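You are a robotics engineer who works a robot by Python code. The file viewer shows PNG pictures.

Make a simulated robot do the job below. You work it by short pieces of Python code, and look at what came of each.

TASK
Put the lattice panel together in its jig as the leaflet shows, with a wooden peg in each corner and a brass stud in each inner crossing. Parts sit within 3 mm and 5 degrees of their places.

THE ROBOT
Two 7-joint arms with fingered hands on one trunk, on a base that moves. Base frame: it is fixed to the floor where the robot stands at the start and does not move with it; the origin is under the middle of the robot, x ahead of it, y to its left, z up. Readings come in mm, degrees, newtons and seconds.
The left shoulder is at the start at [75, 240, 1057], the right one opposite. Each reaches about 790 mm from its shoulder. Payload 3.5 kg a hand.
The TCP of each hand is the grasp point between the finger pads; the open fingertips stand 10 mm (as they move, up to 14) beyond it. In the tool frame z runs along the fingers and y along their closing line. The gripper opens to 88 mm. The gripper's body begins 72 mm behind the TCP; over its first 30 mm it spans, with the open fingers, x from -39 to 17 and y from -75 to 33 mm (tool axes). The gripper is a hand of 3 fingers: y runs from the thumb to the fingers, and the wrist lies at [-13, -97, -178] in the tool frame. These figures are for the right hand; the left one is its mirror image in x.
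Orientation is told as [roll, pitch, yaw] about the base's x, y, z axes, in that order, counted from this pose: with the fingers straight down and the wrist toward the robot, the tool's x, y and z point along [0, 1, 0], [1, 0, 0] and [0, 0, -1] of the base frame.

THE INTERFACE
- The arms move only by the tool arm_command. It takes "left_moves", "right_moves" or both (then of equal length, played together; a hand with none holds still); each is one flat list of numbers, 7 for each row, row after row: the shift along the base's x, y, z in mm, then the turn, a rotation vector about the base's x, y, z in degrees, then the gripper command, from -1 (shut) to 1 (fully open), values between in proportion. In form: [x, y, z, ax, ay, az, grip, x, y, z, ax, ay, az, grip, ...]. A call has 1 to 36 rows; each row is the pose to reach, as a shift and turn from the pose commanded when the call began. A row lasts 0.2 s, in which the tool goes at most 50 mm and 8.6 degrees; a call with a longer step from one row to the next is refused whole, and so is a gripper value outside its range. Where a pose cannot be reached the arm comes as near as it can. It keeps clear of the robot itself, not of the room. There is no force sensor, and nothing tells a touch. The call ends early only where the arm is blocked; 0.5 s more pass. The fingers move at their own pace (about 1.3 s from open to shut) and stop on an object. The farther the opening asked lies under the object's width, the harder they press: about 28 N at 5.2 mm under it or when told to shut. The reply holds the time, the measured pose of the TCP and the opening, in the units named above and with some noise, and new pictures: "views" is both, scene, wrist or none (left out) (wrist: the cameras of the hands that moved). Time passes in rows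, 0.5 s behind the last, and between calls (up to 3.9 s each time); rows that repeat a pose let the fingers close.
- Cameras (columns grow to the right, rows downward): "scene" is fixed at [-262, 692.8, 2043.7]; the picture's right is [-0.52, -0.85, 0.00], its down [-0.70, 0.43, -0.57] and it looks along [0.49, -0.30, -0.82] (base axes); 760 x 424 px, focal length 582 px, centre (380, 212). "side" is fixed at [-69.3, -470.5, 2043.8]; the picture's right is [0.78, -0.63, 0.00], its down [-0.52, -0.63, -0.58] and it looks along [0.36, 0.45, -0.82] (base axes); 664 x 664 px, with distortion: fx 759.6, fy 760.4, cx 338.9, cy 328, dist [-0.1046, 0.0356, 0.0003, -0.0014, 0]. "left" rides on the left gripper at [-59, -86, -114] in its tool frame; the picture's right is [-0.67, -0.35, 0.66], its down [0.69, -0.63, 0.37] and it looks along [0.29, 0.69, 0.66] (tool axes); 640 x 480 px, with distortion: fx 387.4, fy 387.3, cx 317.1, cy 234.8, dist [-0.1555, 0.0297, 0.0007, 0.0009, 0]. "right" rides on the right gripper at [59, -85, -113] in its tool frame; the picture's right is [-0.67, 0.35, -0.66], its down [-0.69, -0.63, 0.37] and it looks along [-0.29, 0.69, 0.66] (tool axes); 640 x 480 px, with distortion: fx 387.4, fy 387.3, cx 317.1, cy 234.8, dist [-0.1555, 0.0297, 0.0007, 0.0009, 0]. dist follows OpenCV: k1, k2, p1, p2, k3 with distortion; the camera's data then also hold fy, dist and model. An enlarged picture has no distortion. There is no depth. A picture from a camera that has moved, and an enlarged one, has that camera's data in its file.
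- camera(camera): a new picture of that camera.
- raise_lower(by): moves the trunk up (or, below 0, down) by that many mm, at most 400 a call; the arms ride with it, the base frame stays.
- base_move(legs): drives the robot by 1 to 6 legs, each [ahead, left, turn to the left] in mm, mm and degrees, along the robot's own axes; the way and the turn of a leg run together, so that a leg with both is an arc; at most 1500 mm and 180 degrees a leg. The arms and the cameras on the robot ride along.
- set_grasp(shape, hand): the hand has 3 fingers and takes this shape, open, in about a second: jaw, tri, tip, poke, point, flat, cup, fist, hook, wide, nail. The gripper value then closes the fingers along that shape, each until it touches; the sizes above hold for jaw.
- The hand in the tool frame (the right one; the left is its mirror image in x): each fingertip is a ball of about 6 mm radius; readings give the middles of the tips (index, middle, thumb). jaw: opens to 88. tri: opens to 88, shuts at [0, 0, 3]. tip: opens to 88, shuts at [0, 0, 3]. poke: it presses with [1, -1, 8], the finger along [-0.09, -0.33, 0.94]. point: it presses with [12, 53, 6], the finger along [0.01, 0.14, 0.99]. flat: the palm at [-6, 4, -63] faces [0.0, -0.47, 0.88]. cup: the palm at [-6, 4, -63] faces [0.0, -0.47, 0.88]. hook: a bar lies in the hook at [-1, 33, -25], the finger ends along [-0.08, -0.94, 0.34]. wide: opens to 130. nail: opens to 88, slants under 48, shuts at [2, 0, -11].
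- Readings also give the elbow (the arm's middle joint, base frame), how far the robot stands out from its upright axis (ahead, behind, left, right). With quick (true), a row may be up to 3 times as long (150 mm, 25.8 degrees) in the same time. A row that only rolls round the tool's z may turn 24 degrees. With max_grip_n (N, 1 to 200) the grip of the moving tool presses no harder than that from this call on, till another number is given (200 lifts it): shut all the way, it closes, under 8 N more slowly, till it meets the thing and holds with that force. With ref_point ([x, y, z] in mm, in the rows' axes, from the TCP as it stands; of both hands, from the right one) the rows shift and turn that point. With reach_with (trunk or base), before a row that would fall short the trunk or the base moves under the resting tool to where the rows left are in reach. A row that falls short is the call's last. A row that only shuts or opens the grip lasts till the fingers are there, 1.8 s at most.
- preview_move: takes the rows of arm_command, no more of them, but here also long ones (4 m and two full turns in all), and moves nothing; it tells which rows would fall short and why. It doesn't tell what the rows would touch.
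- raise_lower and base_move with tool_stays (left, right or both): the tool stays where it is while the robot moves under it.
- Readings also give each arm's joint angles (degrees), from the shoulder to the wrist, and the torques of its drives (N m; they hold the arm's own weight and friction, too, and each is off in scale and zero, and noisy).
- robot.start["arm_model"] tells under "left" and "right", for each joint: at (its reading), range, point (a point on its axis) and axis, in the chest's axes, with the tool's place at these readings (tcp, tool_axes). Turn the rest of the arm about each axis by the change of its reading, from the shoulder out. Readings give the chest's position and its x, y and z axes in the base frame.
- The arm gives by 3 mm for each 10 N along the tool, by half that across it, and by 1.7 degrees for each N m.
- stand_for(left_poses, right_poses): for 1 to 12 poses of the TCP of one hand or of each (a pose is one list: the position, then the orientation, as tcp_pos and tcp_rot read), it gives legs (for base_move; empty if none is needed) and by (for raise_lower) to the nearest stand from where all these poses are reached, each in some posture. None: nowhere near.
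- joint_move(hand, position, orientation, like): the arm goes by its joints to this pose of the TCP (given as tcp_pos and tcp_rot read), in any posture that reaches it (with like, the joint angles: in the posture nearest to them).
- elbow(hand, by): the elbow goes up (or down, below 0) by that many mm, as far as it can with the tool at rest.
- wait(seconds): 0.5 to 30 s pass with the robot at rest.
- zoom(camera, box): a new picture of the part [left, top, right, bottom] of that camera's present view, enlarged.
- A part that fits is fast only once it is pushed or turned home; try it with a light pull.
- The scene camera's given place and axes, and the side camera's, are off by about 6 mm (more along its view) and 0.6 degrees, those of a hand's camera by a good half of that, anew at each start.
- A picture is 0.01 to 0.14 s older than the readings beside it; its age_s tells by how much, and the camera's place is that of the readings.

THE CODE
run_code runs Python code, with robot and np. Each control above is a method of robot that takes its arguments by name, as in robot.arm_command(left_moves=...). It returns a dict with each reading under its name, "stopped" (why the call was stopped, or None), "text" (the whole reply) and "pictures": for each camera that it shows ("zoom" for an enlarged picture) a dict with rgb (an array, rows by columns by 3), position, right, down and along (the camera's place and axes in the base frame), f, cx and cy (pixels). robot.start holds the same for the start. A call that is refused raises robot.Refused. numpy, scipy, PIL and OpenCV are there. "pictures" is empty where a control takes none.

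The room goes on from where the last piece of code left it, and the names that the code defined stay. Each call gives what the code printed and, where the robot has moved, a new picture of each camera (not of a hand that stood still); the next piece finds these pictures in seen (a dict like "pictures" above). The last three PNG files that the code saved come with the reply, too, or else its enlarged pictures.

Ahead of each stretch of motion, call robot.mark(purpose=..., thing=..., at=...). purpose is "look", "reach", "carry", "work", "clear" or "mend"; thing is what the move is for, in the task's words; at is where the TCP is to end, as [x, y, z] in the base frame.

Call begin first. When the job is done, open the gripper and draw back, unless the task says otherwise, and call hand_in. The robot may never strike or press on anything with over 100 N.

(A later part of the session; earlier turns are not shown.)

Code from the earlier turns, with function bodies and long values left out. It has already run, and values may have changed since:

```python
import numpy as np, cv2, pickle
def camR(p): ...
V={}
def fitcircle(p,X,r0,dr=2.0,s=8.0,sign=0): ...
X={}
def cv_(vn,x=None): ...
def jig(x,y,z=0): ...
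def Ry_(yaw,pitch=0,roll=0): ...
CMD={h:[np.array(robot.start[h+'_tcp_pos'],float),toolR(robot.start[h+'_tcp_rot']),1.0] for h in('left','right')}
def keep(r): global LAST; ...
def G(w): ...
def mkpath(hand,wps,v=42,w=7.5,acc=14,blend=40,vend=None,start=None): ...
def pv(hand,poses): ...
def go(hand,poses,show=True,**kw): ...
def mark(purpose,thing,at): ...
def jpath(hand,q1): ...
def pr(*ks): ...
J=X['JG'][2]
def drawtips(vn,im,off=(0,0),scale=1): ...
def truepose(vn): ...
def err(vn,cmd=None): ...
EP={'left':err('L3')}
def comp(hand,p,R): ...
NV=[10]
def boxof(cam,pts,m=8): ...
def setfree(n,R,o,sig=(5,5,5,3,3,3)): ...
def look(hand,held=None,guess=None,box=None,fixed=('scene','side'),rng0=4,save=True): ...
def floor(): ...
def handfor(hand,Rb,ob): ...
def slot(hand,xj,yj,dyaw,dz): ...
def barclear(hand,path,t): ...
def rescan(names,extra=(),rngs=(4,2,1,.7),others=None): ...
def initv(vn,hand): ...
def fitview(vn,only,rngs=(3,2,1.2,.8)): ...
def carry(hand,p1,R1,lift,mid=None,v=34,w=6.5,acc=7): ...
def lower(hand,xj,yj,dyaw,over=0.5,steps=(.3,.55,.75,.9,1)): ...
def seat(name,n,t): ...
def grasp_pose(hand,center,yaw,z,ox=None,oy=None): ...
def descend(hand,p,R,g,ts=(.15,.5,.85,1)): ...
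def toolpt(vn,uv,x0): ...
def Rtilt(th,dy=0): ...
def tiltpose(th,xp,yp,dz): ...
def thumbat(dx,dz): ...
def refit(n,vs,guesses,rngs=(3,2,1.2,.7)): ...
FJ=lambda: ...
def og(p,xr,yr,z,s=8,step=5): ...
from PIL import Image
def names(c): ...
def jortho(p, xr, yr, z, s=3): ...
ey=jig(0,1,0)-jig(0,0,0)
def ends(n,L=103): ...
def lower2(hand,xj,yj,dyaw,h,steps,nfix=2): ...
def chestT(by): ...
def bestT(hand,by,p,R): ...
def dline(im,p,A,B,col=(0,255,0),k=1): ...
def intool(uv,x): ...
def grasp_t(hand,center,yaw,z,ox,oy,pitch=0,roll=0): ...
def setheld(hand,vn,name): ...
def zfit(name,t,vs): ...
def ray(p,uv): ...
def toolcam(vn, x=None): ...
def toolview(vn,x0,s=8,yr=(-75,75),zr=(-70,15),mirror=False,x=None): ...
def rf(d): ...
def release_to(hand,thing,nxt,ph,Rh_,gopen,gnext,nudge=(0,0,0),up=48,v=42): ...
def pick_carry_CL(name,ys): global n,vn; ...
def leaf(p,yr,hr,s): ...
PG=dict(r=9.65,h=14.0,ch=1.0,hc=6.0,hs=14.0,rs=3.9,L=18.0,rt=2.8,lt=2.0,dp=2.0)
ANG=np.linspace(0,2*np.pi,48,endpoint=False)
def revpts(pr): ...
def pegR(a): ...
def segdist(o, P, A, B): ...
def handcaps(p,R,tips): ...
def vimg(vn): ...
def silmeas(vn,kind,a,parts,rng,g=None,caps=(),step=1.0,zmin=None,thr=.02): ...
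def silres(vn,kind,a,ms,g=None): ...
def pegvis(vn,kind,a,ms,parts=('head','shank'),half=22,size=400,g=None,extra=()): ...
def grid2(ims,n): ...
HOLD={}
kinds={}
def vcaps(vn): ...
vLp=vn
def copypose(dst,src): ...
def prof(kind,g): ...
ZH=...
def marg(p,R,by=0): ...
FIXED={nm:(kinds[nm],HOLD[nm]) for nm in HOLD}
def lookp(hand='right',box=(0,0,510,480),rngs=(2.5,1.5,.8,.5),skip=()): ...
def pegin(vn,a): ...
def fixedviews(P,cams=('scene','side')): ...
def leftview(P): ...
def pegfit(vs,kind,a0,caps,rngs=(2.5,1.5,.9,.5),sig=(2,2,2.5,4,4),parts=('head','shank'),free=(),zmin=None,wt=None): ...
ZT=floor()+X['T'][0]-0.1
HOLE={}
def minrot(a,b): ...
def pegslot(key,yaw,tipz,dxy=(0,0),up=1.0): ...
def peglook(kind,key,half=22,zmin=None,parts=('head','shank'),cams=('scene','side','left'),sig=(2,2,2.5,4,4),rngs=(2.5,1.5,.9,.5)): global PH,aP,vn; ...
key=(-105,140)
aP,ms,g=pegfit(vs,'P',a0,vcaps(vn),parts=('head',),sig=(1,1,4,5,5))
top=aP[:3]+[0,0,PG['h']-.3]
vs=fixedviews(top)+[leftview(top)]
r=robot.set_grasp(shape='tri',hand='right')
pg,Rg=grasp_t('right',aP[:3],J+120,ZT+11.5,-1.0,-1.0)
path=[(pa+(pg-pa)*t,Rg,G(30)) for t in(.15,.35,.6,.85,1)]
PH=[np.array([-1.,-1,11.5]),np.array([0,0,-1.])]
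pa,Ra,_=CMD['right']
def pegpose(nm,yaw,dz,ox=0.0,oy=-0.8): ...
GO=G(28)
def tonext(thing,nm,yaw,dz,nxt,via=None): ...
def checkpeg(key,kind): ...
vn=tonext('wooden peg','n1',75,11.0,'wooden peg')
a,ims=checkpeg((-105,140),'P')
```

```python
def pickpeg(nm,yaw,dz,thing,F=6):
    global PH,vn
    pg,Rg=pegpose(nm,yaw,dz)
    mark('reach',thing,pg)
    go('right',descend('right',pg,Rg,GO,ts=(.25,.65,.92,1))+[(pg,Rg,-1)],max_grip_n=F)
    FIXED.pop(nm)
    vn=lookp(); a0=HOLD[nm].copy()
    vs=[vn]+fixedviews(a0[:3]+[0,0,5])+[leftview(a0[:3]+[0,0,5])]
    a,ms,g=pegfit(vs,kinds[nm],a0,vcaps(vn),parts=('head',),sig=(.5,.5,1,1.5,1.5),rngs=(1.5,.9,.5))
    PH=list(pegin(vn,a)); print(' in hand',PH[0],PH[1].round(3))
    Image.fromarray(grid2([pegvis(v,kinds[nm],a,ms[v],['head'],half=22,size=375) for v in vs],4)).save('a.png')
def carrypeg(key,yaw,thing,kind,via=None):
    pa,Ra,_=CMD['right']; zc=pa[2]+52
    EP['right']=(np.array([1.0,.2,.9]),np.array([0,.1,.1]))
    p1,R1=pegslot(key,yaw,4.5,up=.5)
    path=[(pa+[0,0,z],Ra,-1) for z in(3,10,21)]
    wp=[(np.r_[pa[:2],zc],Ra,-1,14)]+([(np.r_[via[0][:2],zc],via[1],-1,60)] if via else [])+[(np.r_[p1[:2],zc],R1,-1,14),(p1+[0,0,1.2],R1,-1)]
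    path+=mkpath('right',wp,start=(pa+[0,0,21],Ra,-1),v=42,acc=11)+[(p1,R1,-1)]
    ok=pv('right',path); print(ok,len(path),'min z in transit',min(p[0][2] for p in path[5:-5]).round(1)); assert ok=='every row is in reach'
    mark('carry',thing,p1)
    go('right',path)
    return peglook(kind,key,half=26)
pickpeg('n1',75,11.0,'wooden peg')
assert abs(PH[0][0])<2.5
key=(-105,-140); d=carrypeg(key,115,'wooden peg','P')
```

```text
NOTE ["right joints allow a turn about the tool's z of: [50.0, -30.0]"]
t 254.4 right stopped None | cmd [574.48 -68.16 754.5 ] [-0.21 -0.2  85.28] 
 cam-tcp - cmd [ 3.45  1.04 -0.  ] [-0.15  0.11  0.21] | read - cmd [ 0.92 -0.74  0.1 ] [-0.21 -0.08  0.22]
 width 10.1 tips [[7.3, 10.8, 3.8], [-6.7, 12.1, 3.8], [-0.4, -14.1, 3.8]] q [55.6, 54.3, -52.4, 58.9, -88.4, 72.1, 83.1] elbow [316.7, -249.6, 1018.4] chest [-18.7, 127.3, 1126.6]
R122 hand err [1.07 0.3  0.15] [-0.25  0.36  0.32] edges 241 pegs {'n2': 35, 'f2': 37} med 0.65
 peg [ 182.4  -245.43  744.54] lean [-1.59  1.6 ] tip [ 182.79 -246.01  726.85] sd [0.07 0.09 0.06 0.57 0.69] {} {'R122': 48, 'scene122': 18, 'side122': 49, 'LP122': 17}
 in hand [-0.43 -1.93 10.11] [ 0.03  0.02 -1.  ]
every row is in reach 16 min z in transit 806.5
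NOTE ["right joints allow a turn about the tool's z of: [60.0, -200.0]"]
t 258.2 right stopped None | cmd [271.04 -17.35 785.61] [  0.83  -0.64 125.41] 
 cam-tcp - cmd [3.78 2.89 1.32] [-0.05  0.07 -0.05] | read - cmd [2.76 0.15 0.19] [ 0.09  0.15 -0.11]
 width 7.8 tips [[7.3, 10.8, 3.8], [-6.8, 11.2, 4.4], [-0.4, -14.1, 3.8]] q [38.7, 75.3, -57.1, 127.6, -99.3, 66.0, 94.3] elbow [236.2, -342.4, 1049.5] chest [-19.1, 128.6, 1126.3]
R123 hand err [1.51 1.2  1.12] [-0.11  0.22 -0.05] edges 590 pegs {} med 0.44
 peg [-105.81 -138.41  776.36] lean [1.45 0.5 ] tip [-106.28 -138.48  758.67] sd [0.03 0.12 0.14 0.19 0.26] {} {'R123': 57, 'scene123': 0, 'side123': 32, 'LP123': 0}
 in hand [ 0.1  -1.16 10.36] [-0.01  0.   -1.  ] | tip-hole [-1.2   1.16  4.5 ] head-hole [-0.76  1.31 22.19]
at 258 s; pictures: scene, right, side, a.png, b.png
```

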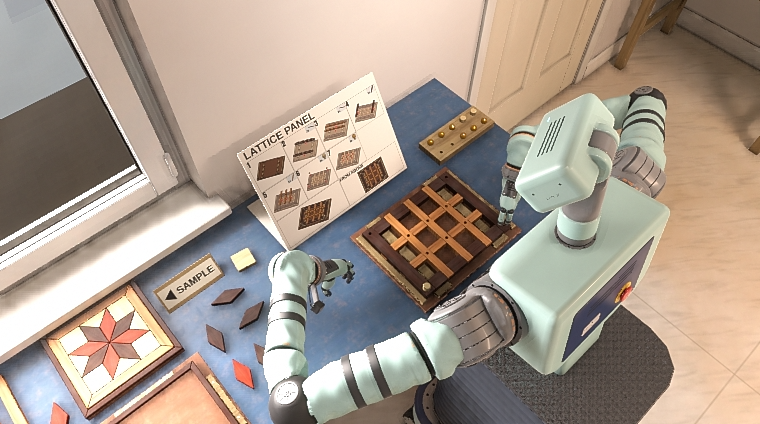

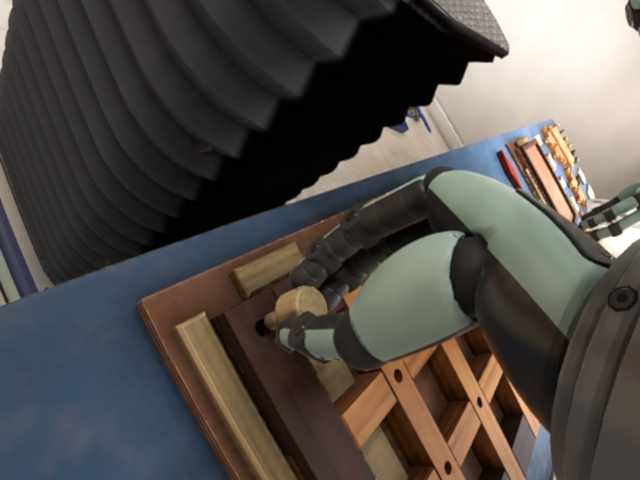

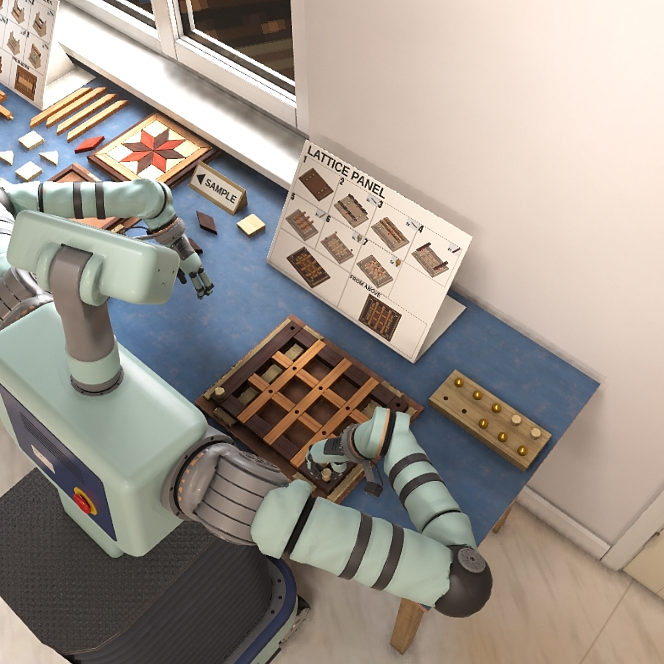

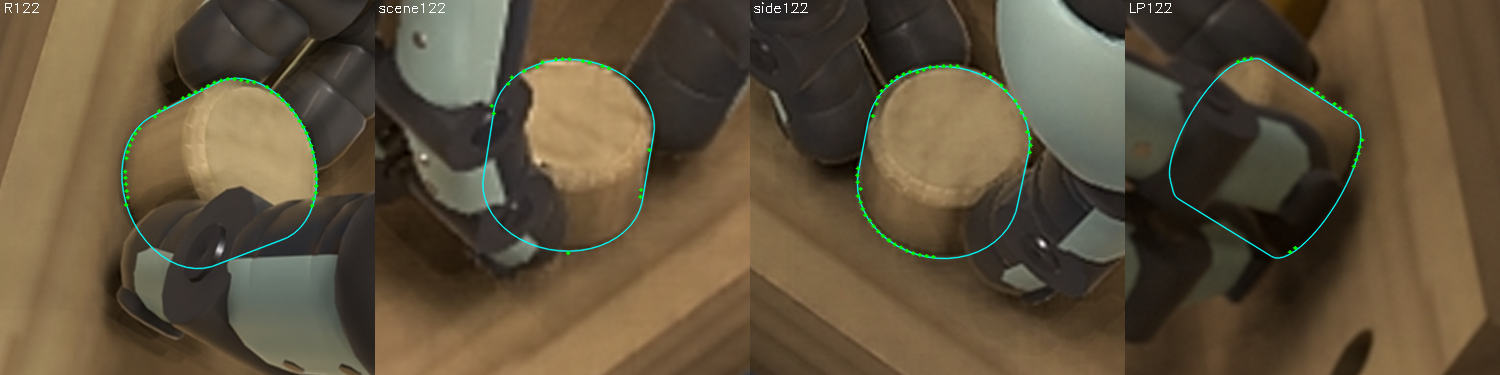

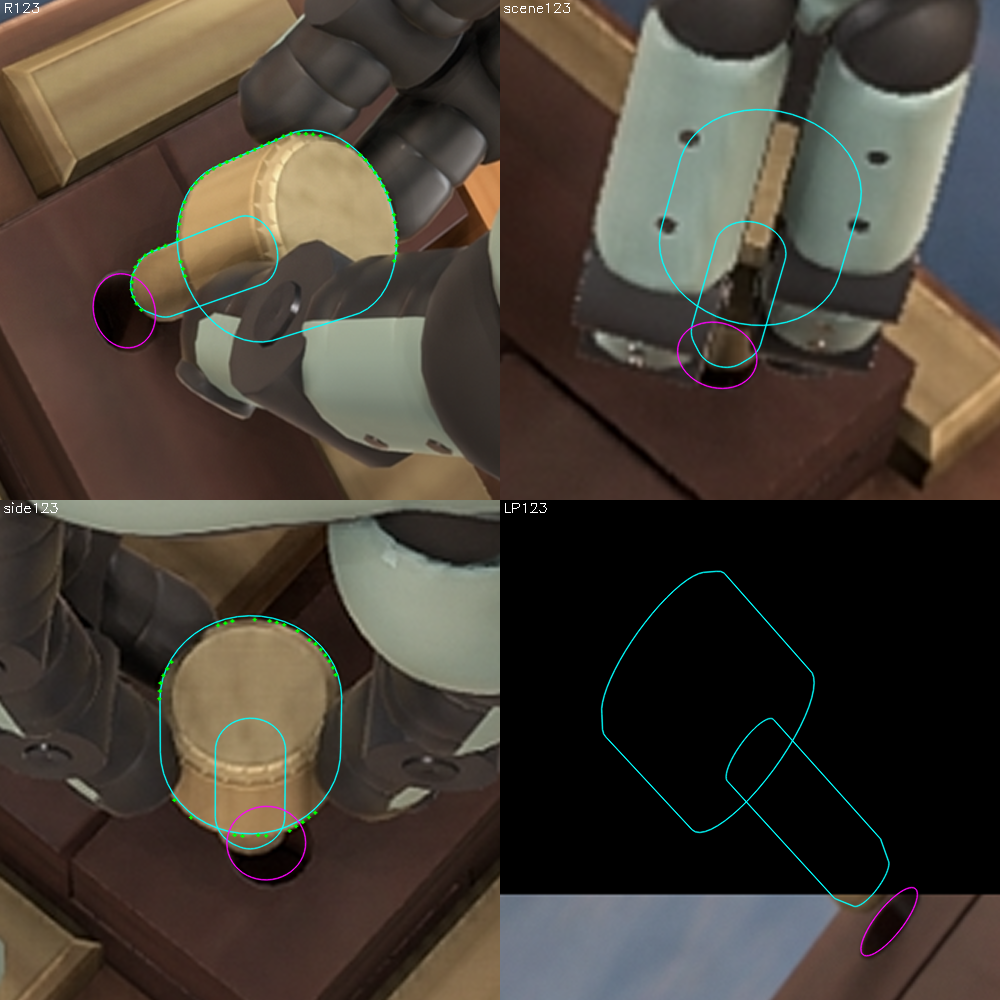

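```python
def insert(key,yaw,thing,kind):
    path=[pegslot(key,yaw,z,up=.7)+(-1,) for z in(3.6,2.0,0,-3.0)]
    mark('carry',thing,path[-1][0]+[0,0,-15])
    go('right',path,show=False)
    z0=PH[0][2]; ax0=PH[1].copy()
    d=peglook(kind,key,zmin=ZT+.3,rngs=(2,1.3,.9,.5),sig=(1.5,1.5,2.5,2,2))
    if d[2]>-1.8 or abs(PH[0][2]-z0)>1.3 or np.hypot(*d[:2])>1.5: print('NOT IN'); return False
    pa,Ra,_=CMD['right']; h=aP[2]-ZT; dxy=-.6*(aP[:2]-HOLE[key][:2])
    path=[(pa+np.r_[dxy,-(h+.9)*t],Ra,-1) for t in(.18,.48,.78,.95,1)]
    go('right',path)
    d=peglook(kind,key,zmin=ZT-1,parts=('head',),rngs=(3,1.5,.9,.5),sig=(1,1,4,2,2))
    return aP[2]-ZT<1.5
okk=insert(key,115,'wooden peg','P'); print(okk)
```

```text
NOTE ["right joints allow a turn about the tool's z of: [60.0, -200.0]"]
R124 hand err [0.61 0.45 1.7 ] [-0.18  0.23  0.28] edges 575 pegs {} med 0.46
 peg [-106.04 -139.63  769.01] lean [-0.49 -4.2 ] tip [-105.65 -138.39  751.36] sd [0.04 0.27 0.19 0.27 1.28] {} {'R124': 48, 'scene124': 0, 'side124': 29, 'LP124': 7}
 in hand [-0.46 -0.59 10.8 ] [ 0.05 -0.05 -1.  ] | tip-hole [-0.6   1.37 -2.81] head-hole [-0.75  0.07 14.84]
NOTE ["right joints allow a turn about the tool's z of: [70.0, -200.0]"]
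t 260.8 right stopped None | cmd [272.01 -18.73 762.37] [ -0.52  -0.13 125.56] 
 cam-tcp - cmd [1.16 1.   1.88] [-0.    0.3   0.27] | read - cmd [2.19 1.03 2.03] [-0.08  0.22  0.24]
 width 7.7 tips [[6.8, 9.8, 3.3], [-6.8, 11.2, 4.4], [-1.1, -14.2, 2.6]] q [37.0, 73.7, -58.6, 125.6, -101.7, 63.9, 92.7] elbow [231.8, -342.2, 1040.4] chest [-19.4, 128.5, 1126.4]
R125 hand err [0.61 0.32 2.4 ] [-0.21  0.29  0.36] edges 494 pegs {} med 0.57
 peg [-105.32 -139.41  754.14] lean [ 0.26 -3.68] tip [-105.19 -138.28  736.48] sd [0.06 0.21 0.12 0.49 1.21] {} {'R125': 35, 'scene125': 0, 'side125': 31, 'LP125': 20}
 in hand [-0.95 -0.29 10.64] [ 0.03 -0.05 -1.  ] | tip-hole [ -0.17   1.56 -17.69] head-hole [-0.09  0.42 -0.03]
True
at 261 s; pictures: scene, right, side, b.png
```

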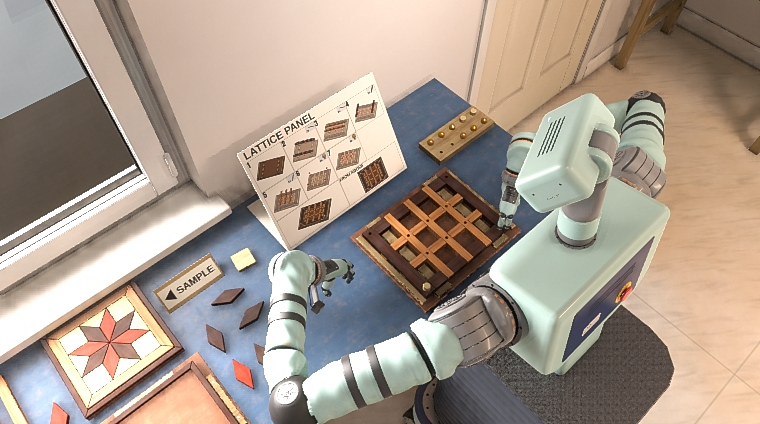

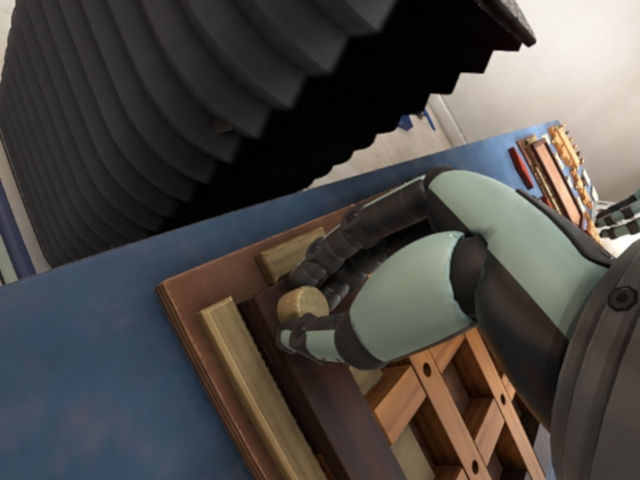

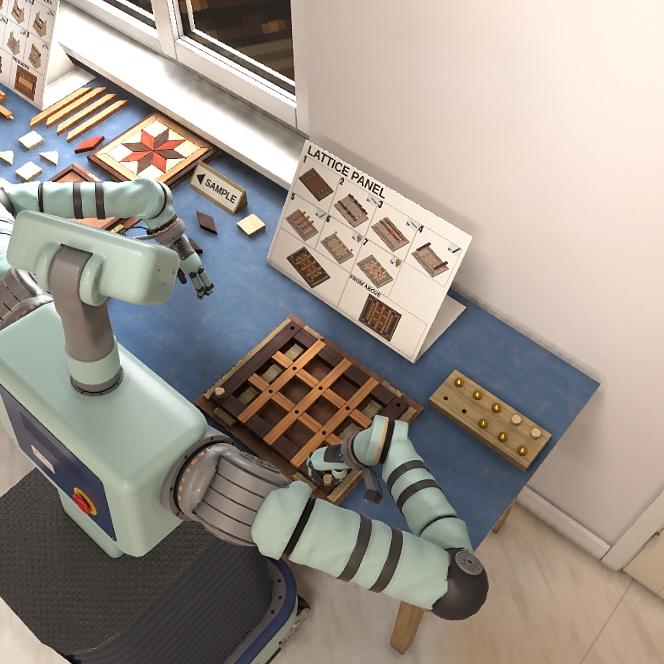

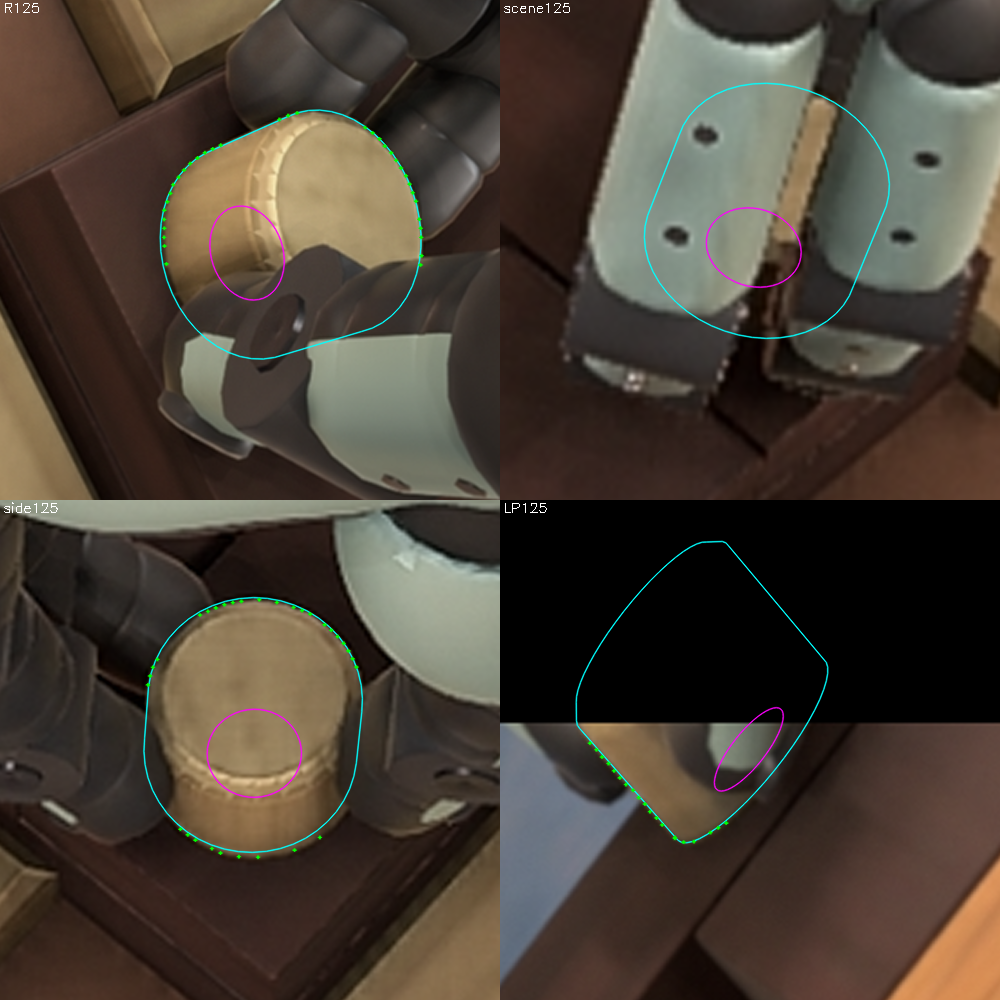

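```python
vn=tonext('wooden peg','f3',36,11.0,'wooden peg')
a,ims=checkpeg((-105,-140),'P'); FIXED['B']=('P',np.r_[a[:2],ZT,0,0])
Image.fromarray(grid2(ims+[pegvis(vn,*FIXED[nm],m,['head'],20,330) for nm,m in V[vn]['ms'].items()],4)).save('b.png')
```

```text
NOTE ["right joints allow a turn about the tool's z of: [70.0, -200.0]"]
every row is in reach 18
NOTE ["right joints allow a turn about the tool's z of: [10.0, -20.0]"]
t 266.2 right stopped None | cmd [ 634.94 -148.94  770.12] [-0.   -0.14 46.36] 
 cam-tcp - cmd [3.76 1.18 0.23] [ 0.08 -0.11 -0.07] | read - cmd [ 1.76  1.24 -0.22] [-0.02 -0.11 -0.16]
 width 27.7 tips [[8.5, 21.0, 3.3], [-7.6, 20.4, 2.7], [-0.2, -21.4, 2.1]] q [52.6, 59.0, -47.5, 56.5, -92.5, 53.7, 121.2] elbow [299.8, -270.8, 1022.5] chest [-18.2, 128.9, 1125.9]
R126 hand err [ 1.67 -0.   -0.51] [-0.05 -0.14 -0.  ] edges 0 pegs {'n2': 35, 'n3': 29, 'n4': 26, 'f0': 36, 'f1': 31, 'f2': 28, 'f3': 34, 'f4': 38} med 0.52
peg in tool [-0.03 -0.79 25.89]
 peg [-105.78 -139.92  754.23] lean [ 0.84 -2.06] tip [-105.91 -139.25  736.54] sd [0.1  0.11 0.08 0.7  0.73] {} {'scene127': 56, 'side127': 25, 'LP127': 29}
 seated? (-105, -140) [-0.45 -0.16  0.06]
at 266 s; pictures: scene, right, side, b.png
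```

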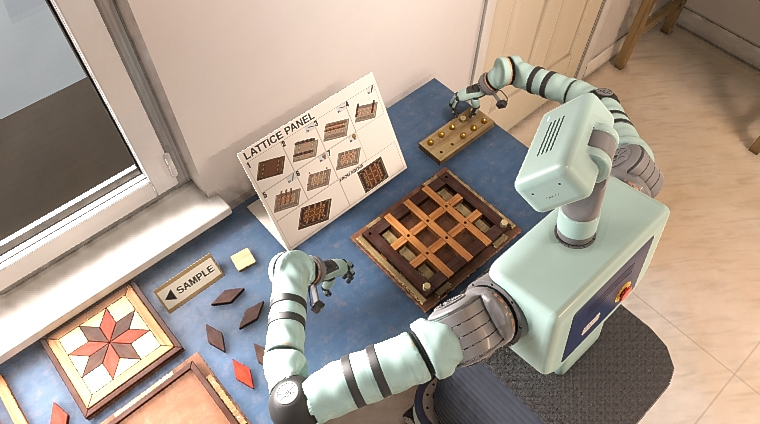

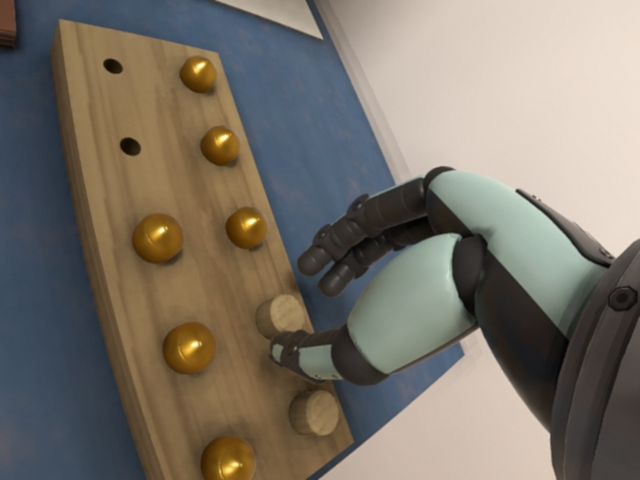

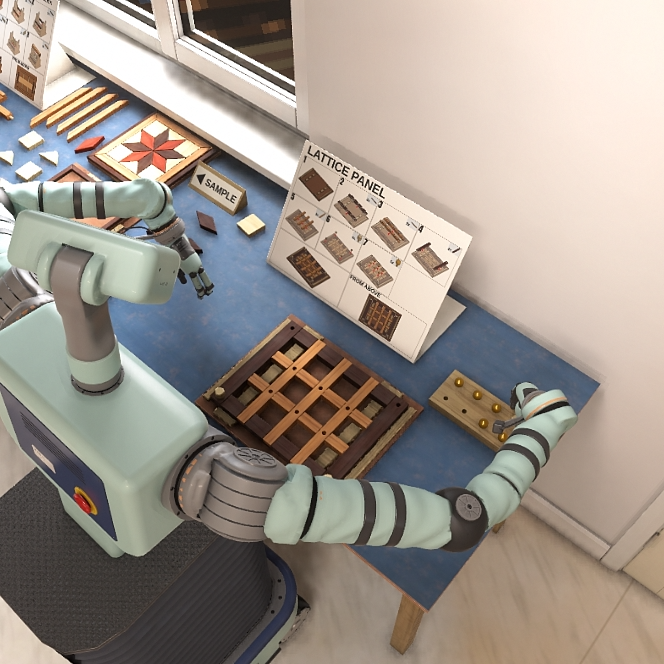

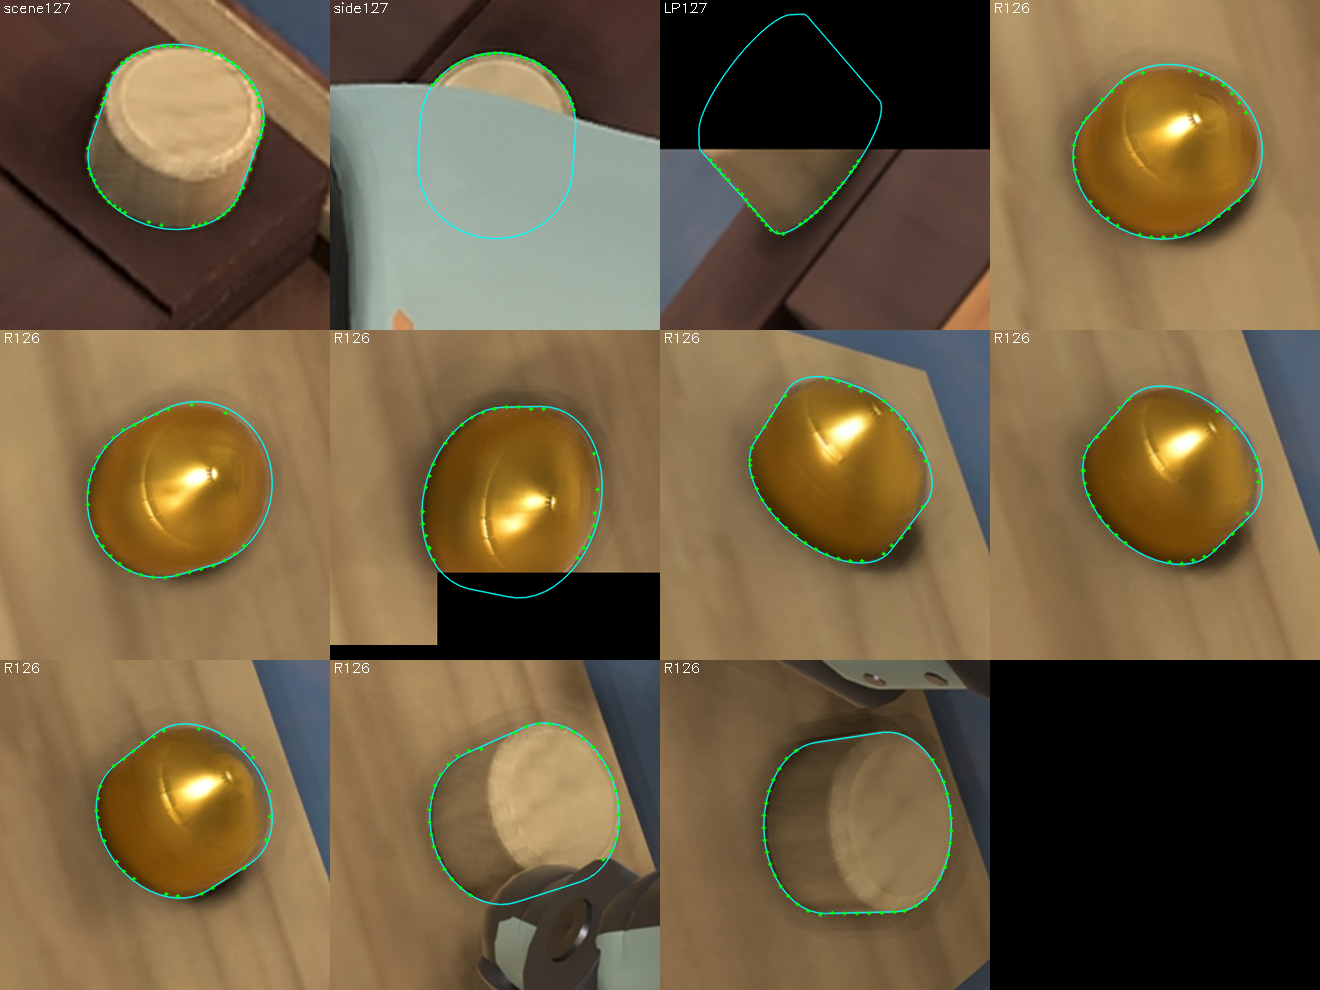

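```python
def remeas(key):
    NV[0]+=1; P=HOLE[key]; out=[]
    for v in fixedviews(P):
        f=fitcircle(cv_(v),P,4.15,dr=1.3,sign=1); good=abs(f[1]-4.22)<.2 and f[2]<.09 and f[3][72,72].mean()<60
        print(' hole',v,(f[0]-P)[:2],round(f[1],2),round(f[2],3),good)
        if good: out.append(f[0]+(-.13*ey if v.startswith('scene') else .1*ey))
    if out: HOLE[key]=np.mean(out,0)
vs=rescan(['JC2','JC1'])
key=(105,140); remeas(key)
pickpeg('f3',36,11.0,'wooden peg')
assert abs(PH[0][0])<2.5
d=carrypeg(key,92,'wooden peg','P',via=(jig(135,-130,0),Ry_(J+66)))
```

```text
JC2 [326.69 275.46  10.58] moved [-0.16 -0.44  0.15] jig [  0.42 139.5  734.1 ]
JC1 [376.72   0.26  10.45] moved [-0.06 -0.34  0.07] jig [  -0.56 -140.21  734.1 ]
scene128 JC1:195/0.36 JC2:194/0.32
side128 JC1:156/0.16 JC2:195/0.19
 hole scene129 [0.29 0.45] 4.27 0.054 True
 hole side129 [ 0.35 -0.04] 4.36 0.028 True
NOTE ["right joints allow a turn about the tool's z of: [10.0, -20.0]"]
t 268.5 right stopped None | cmd [ 635.08 -148.94  755.23] [ 0.13  0.05 46.51] 
 cam-tcp - cmd [3.03 1.15 0.05] [ 0.13 -0.31 -0.17] | read - cmd [ 1.52 -0.66 -0.63] [ 0.02 -0.35 -0.31]
 width 11.6 tips [[8.2, 10.3, 4.0], [-7.5, 11.5, 2.9], [0.0, -14.0, 1.8]] q [52.3, 57.0, -47.3, 53.5, -91.7, 53.1, 118.7] elbow [304.3, -265.7, 1017.1] chest [-18.2, 129.0, 1125.9]
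R130 hand err [ 1.93 -0.3  -0.59] [-0.01 -0.43 -0.13] edges 0 pegs {'n2': 35, 'n3': 30, 'n4': 32, 'f0': 36, 'f1': 33, 'f2': 33, 'f4': 32} med 0.61
 peg [ 226.94 -335.64  744.42] lean [-1.07 -0.69] tip [ 227.3  -335.49  726.72] sd [0.09 0.07 0.06 0.6  0.5 ] {} {'R130': 50, 'scene130': 33, 'side130': 15, 'LP130': 24}
 in hand [-0.08 -1.55 10.22] [ 0.   -0.02 -1.  ]
every row is in reach 21 min z in transit 807.2
NOTE ["right joints allow a turn about the tool's z of: [40.0, -50.0]"]
t 273.8 right stopped None | cmd [428.54 295.97 785.68] [ -0.04   0.52 102.41] 
 cam-tcp - cmd [3.46 0.55 1.42] [ 0.12  0.25 -0.03] | read - cmd [2.76 0.13 0.02] [ 0.07  0.26 -0.11]
 width 12.2 tips [[6.4, 9.9, 4.0], [-7.1, 12.0, 3.2], [0.0, -14.0, 1.8]] q [72.6, 21.2, -67.0, 71.7, -109.8, 62.3, 126.1] elbow [354.6, -61.9, 1006.3] chest [-18.2, 130.5, 1127.2]
R131 hand err [1.53 0.32 0.07] [ 0.09  0.26 -0.15] edges 390 pegs {} med 0.77
 peg [106.63 139.21 775.66] lean [0.54 0.98] tip [106.41 138.95 757.96] sd [0.03 0.06 0.08 0.19 0.25] {} {'R131': 57, 'scene131': 17, 'side131': 48, 'LP131': 22}
 in hand [-0.74 -1.87 10.1 ] [-0.01  0.01 -1.  ] | tip-hole [ 1.06 -0.5   3.79] head-hole [ 1.23 -0.19 21.49]
at 274 s; pictures: scene, right, side, a.png, b.png
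```

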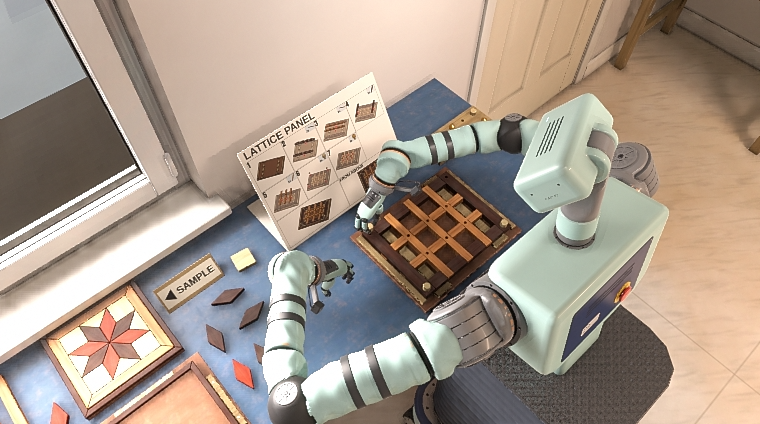

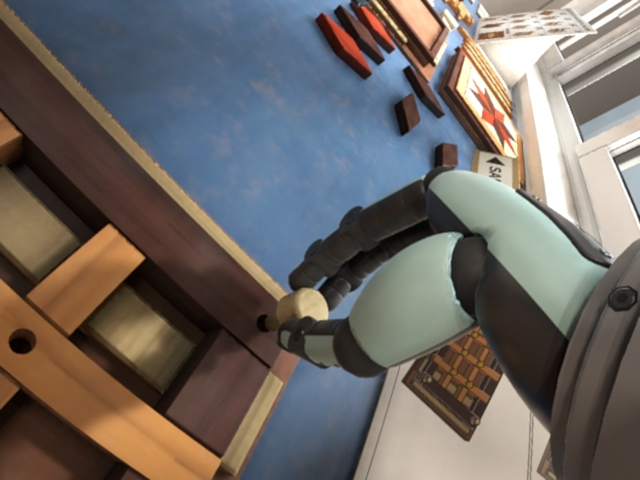

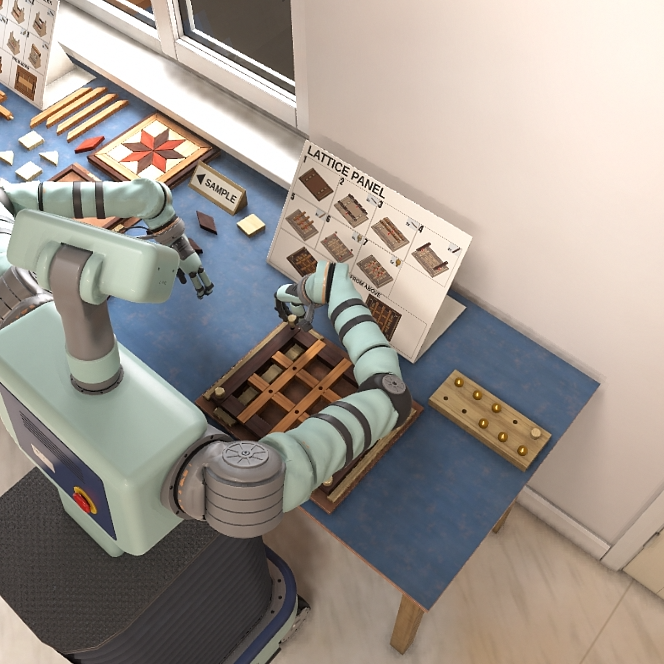

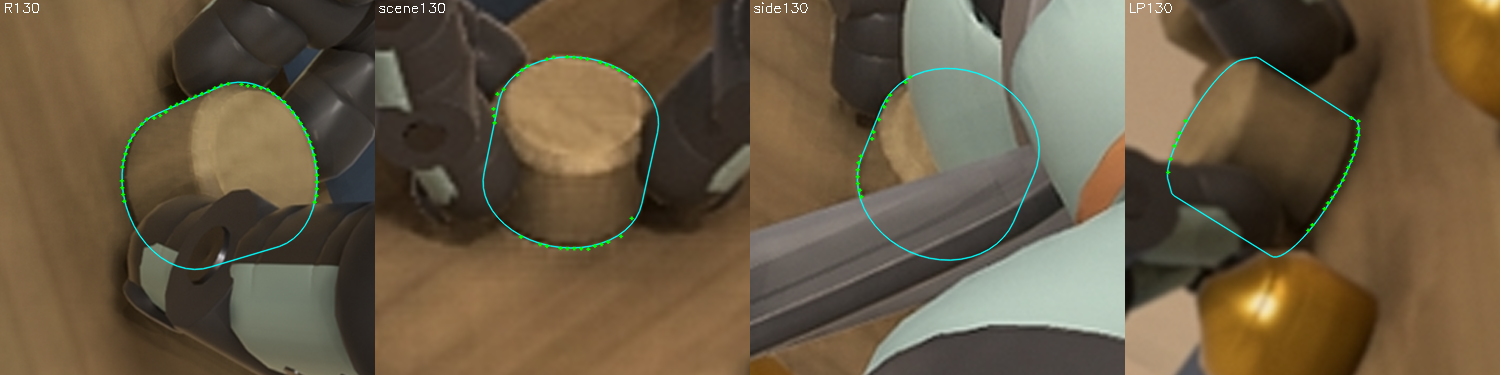

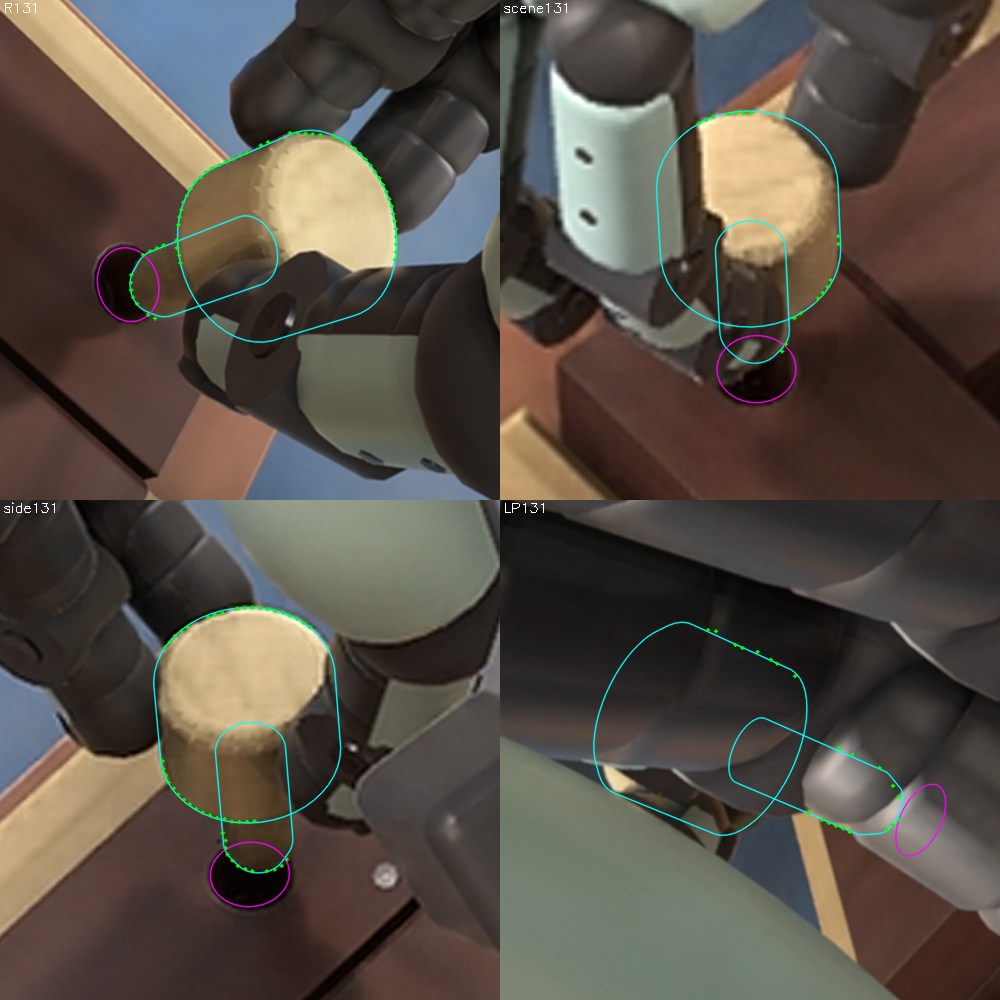

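```python
def peglook(kind,key,half=22,zmin=None,parts=('head','shank'),cams=('scene','side','left'),sig=(2,2,2.5,4,4),rngs=(2.5,1.5,.9,.5)):
    global PH,vn,aP
    vn=lookp()
    if zmin is None:
        f=fitcircle(cv_(vn),HOLE[key],4.2,dr=1.0,sign=1); dl=f[0]-HOLE[key]; print(' hole in hand view',dl[:2],round(f[1],2),round(f[2],3))
        if abs(f[1]-4.25)<.25 and np.hypot(*dl[:2])<1.0:
            X['v_'+vn][:3]+=camR(V[vn])@(-dl); EP['right']=err(vn)
    pt,Rt=truepose(vn); ax=Rt@PH[1]
    a0=np.r_[pt+Rt@PH[0],np.degrees(np.arcsin(ax[:2]))]
    vs=[vn]+fixedviews(a0[:3]-[0,0,6],[c for c in cams if c!='left'])+([leftview(a0[:3]-[0,0,6])] if 'left' in cams else [])
    aP,ms,g=pegfit(vs,kind,a0,vcaps(vn)+[(A_,B_,r+3) for A_,B_,r in vcaps(vLp)],zmin=zmin,parts=parts,sig=sig,rngs=rngs)
    PH=list(pegin(vn,aP)); tip=aP[:3]-pegR(aP)[:,2]*PG['L']
    print(' in hand',PH[0],PH[1].round(3),'| tip-hole',tip-HOLE[key],'head-hole',aP[:3]-HOLE[key])
    ring=HOLE[key]+np.c_[4.15*np.cos(ANG),4.15*np.sin(ANG),0*ANG]
    Image.fromarray(grid2([pegvis(v,kind,aP,ms[v],parts,half=half,size=375,extra=[ring]) for v in vs],4)).save('b.png')
    return tip-HOLE[key]
d=peglook('P',key,half=26,rngs=(1.2,.8,.5))
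import shutil; shutil.copy('b.png','a.png')
okk=insert(key,92,'wooden peg','P'); print(okk)
```

```text
R132 hand err [1.52 0.32 0.08] [ 0.08  0.25 -0.15] edges 394 pegs {} med 0.77
 hole in hand view [-0.06 -0.02] 4.41 0.056
 peg [106.69 139.28 775.58] lean [0.66 1.27] tip [106.42 138.93 757.88] sd [0.04 0.09 0.11 0.19 0.25] {} {'R132': 61, 'scene132': 22, 'side132': 48, 'LP132': 0}
 in hand [-0.75 -1.81 10.18] [-0.01  0.01 -1.  ] | tip-hole [ 1.07 -0.51  3.71] head-hole [ 1.27 -0.11 21.41]
NOTE ["right joints allow a turn about the tool's z of: [30.0, -50.0]"]
R133 hand err [ 0.41 -0.81  0.14] [0.47 0.24 0.17] edges 337 pegs {} med 0.69
 peg [104.47 139.25 768.78] lean [-0.95 -1.3 ] tip [104.83 139.59 751.08] sd [0.07 0.14 0.1  0.54 0.92] {} {'R133': 49, 'scene133': 24, 'side133': 26, 'LP133': 0}
 in hand [-1.04 -1.42 10.35] [ 0.01 -0.   -1.  ] | tip-hole [-0.61 -0.15 -3.09] head-hole [-0.9  -0.55 14.6 ]
NOTE ["right joints allow a turn about the tool's z of: [30.0, -40.0]"]
t 276.1 right stopped None | cmd [427.76 296.31 763.48] [ -0.74  -0.36 102.66] 
 cam-tcp - cmd [ 2.4  -0.75  0.36] [-0.11  0.26  0.13] | read - cmd [ 1.64 -0.81  0.42] [-0.23  0.29  0.24]
 width 12.2 tips [[6.4, 9.9, 4.0], [-7.1, 12.0, 3.2], [-0.6, -14.1, 2.2]] q [70.3, 20.1, -67.3, 69.8, -109.7, 60.0, 123.6] elbow [349.0, -57.3, 995.2] chest [-18.4, 130.4, 1127.2]
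R134 hand err [ 0.47 -0.98  0.97] [0.44 0.31 0.21] edges 336 pegs {} med 0.62
 peg [104.85 139.3  754.48] lean [ 0.12 -2.52] tip [104.95 140.07 736.8 ] sd [0.07 0.14 0.11 0.59 0.91] {} {'R134': 45, 'scene134': 20, 'side134': 23, 'LP134': 0}
 in hand [-0.82 -1.4   9.96] [-0.   -0.03 -1.  ] | tip-hole [ -0.58   0.35 -17.37] head-hole [-0.54 -0.43  0.31]
True
at 276 s; pictures: scene, right, side, a.png, b.png
```

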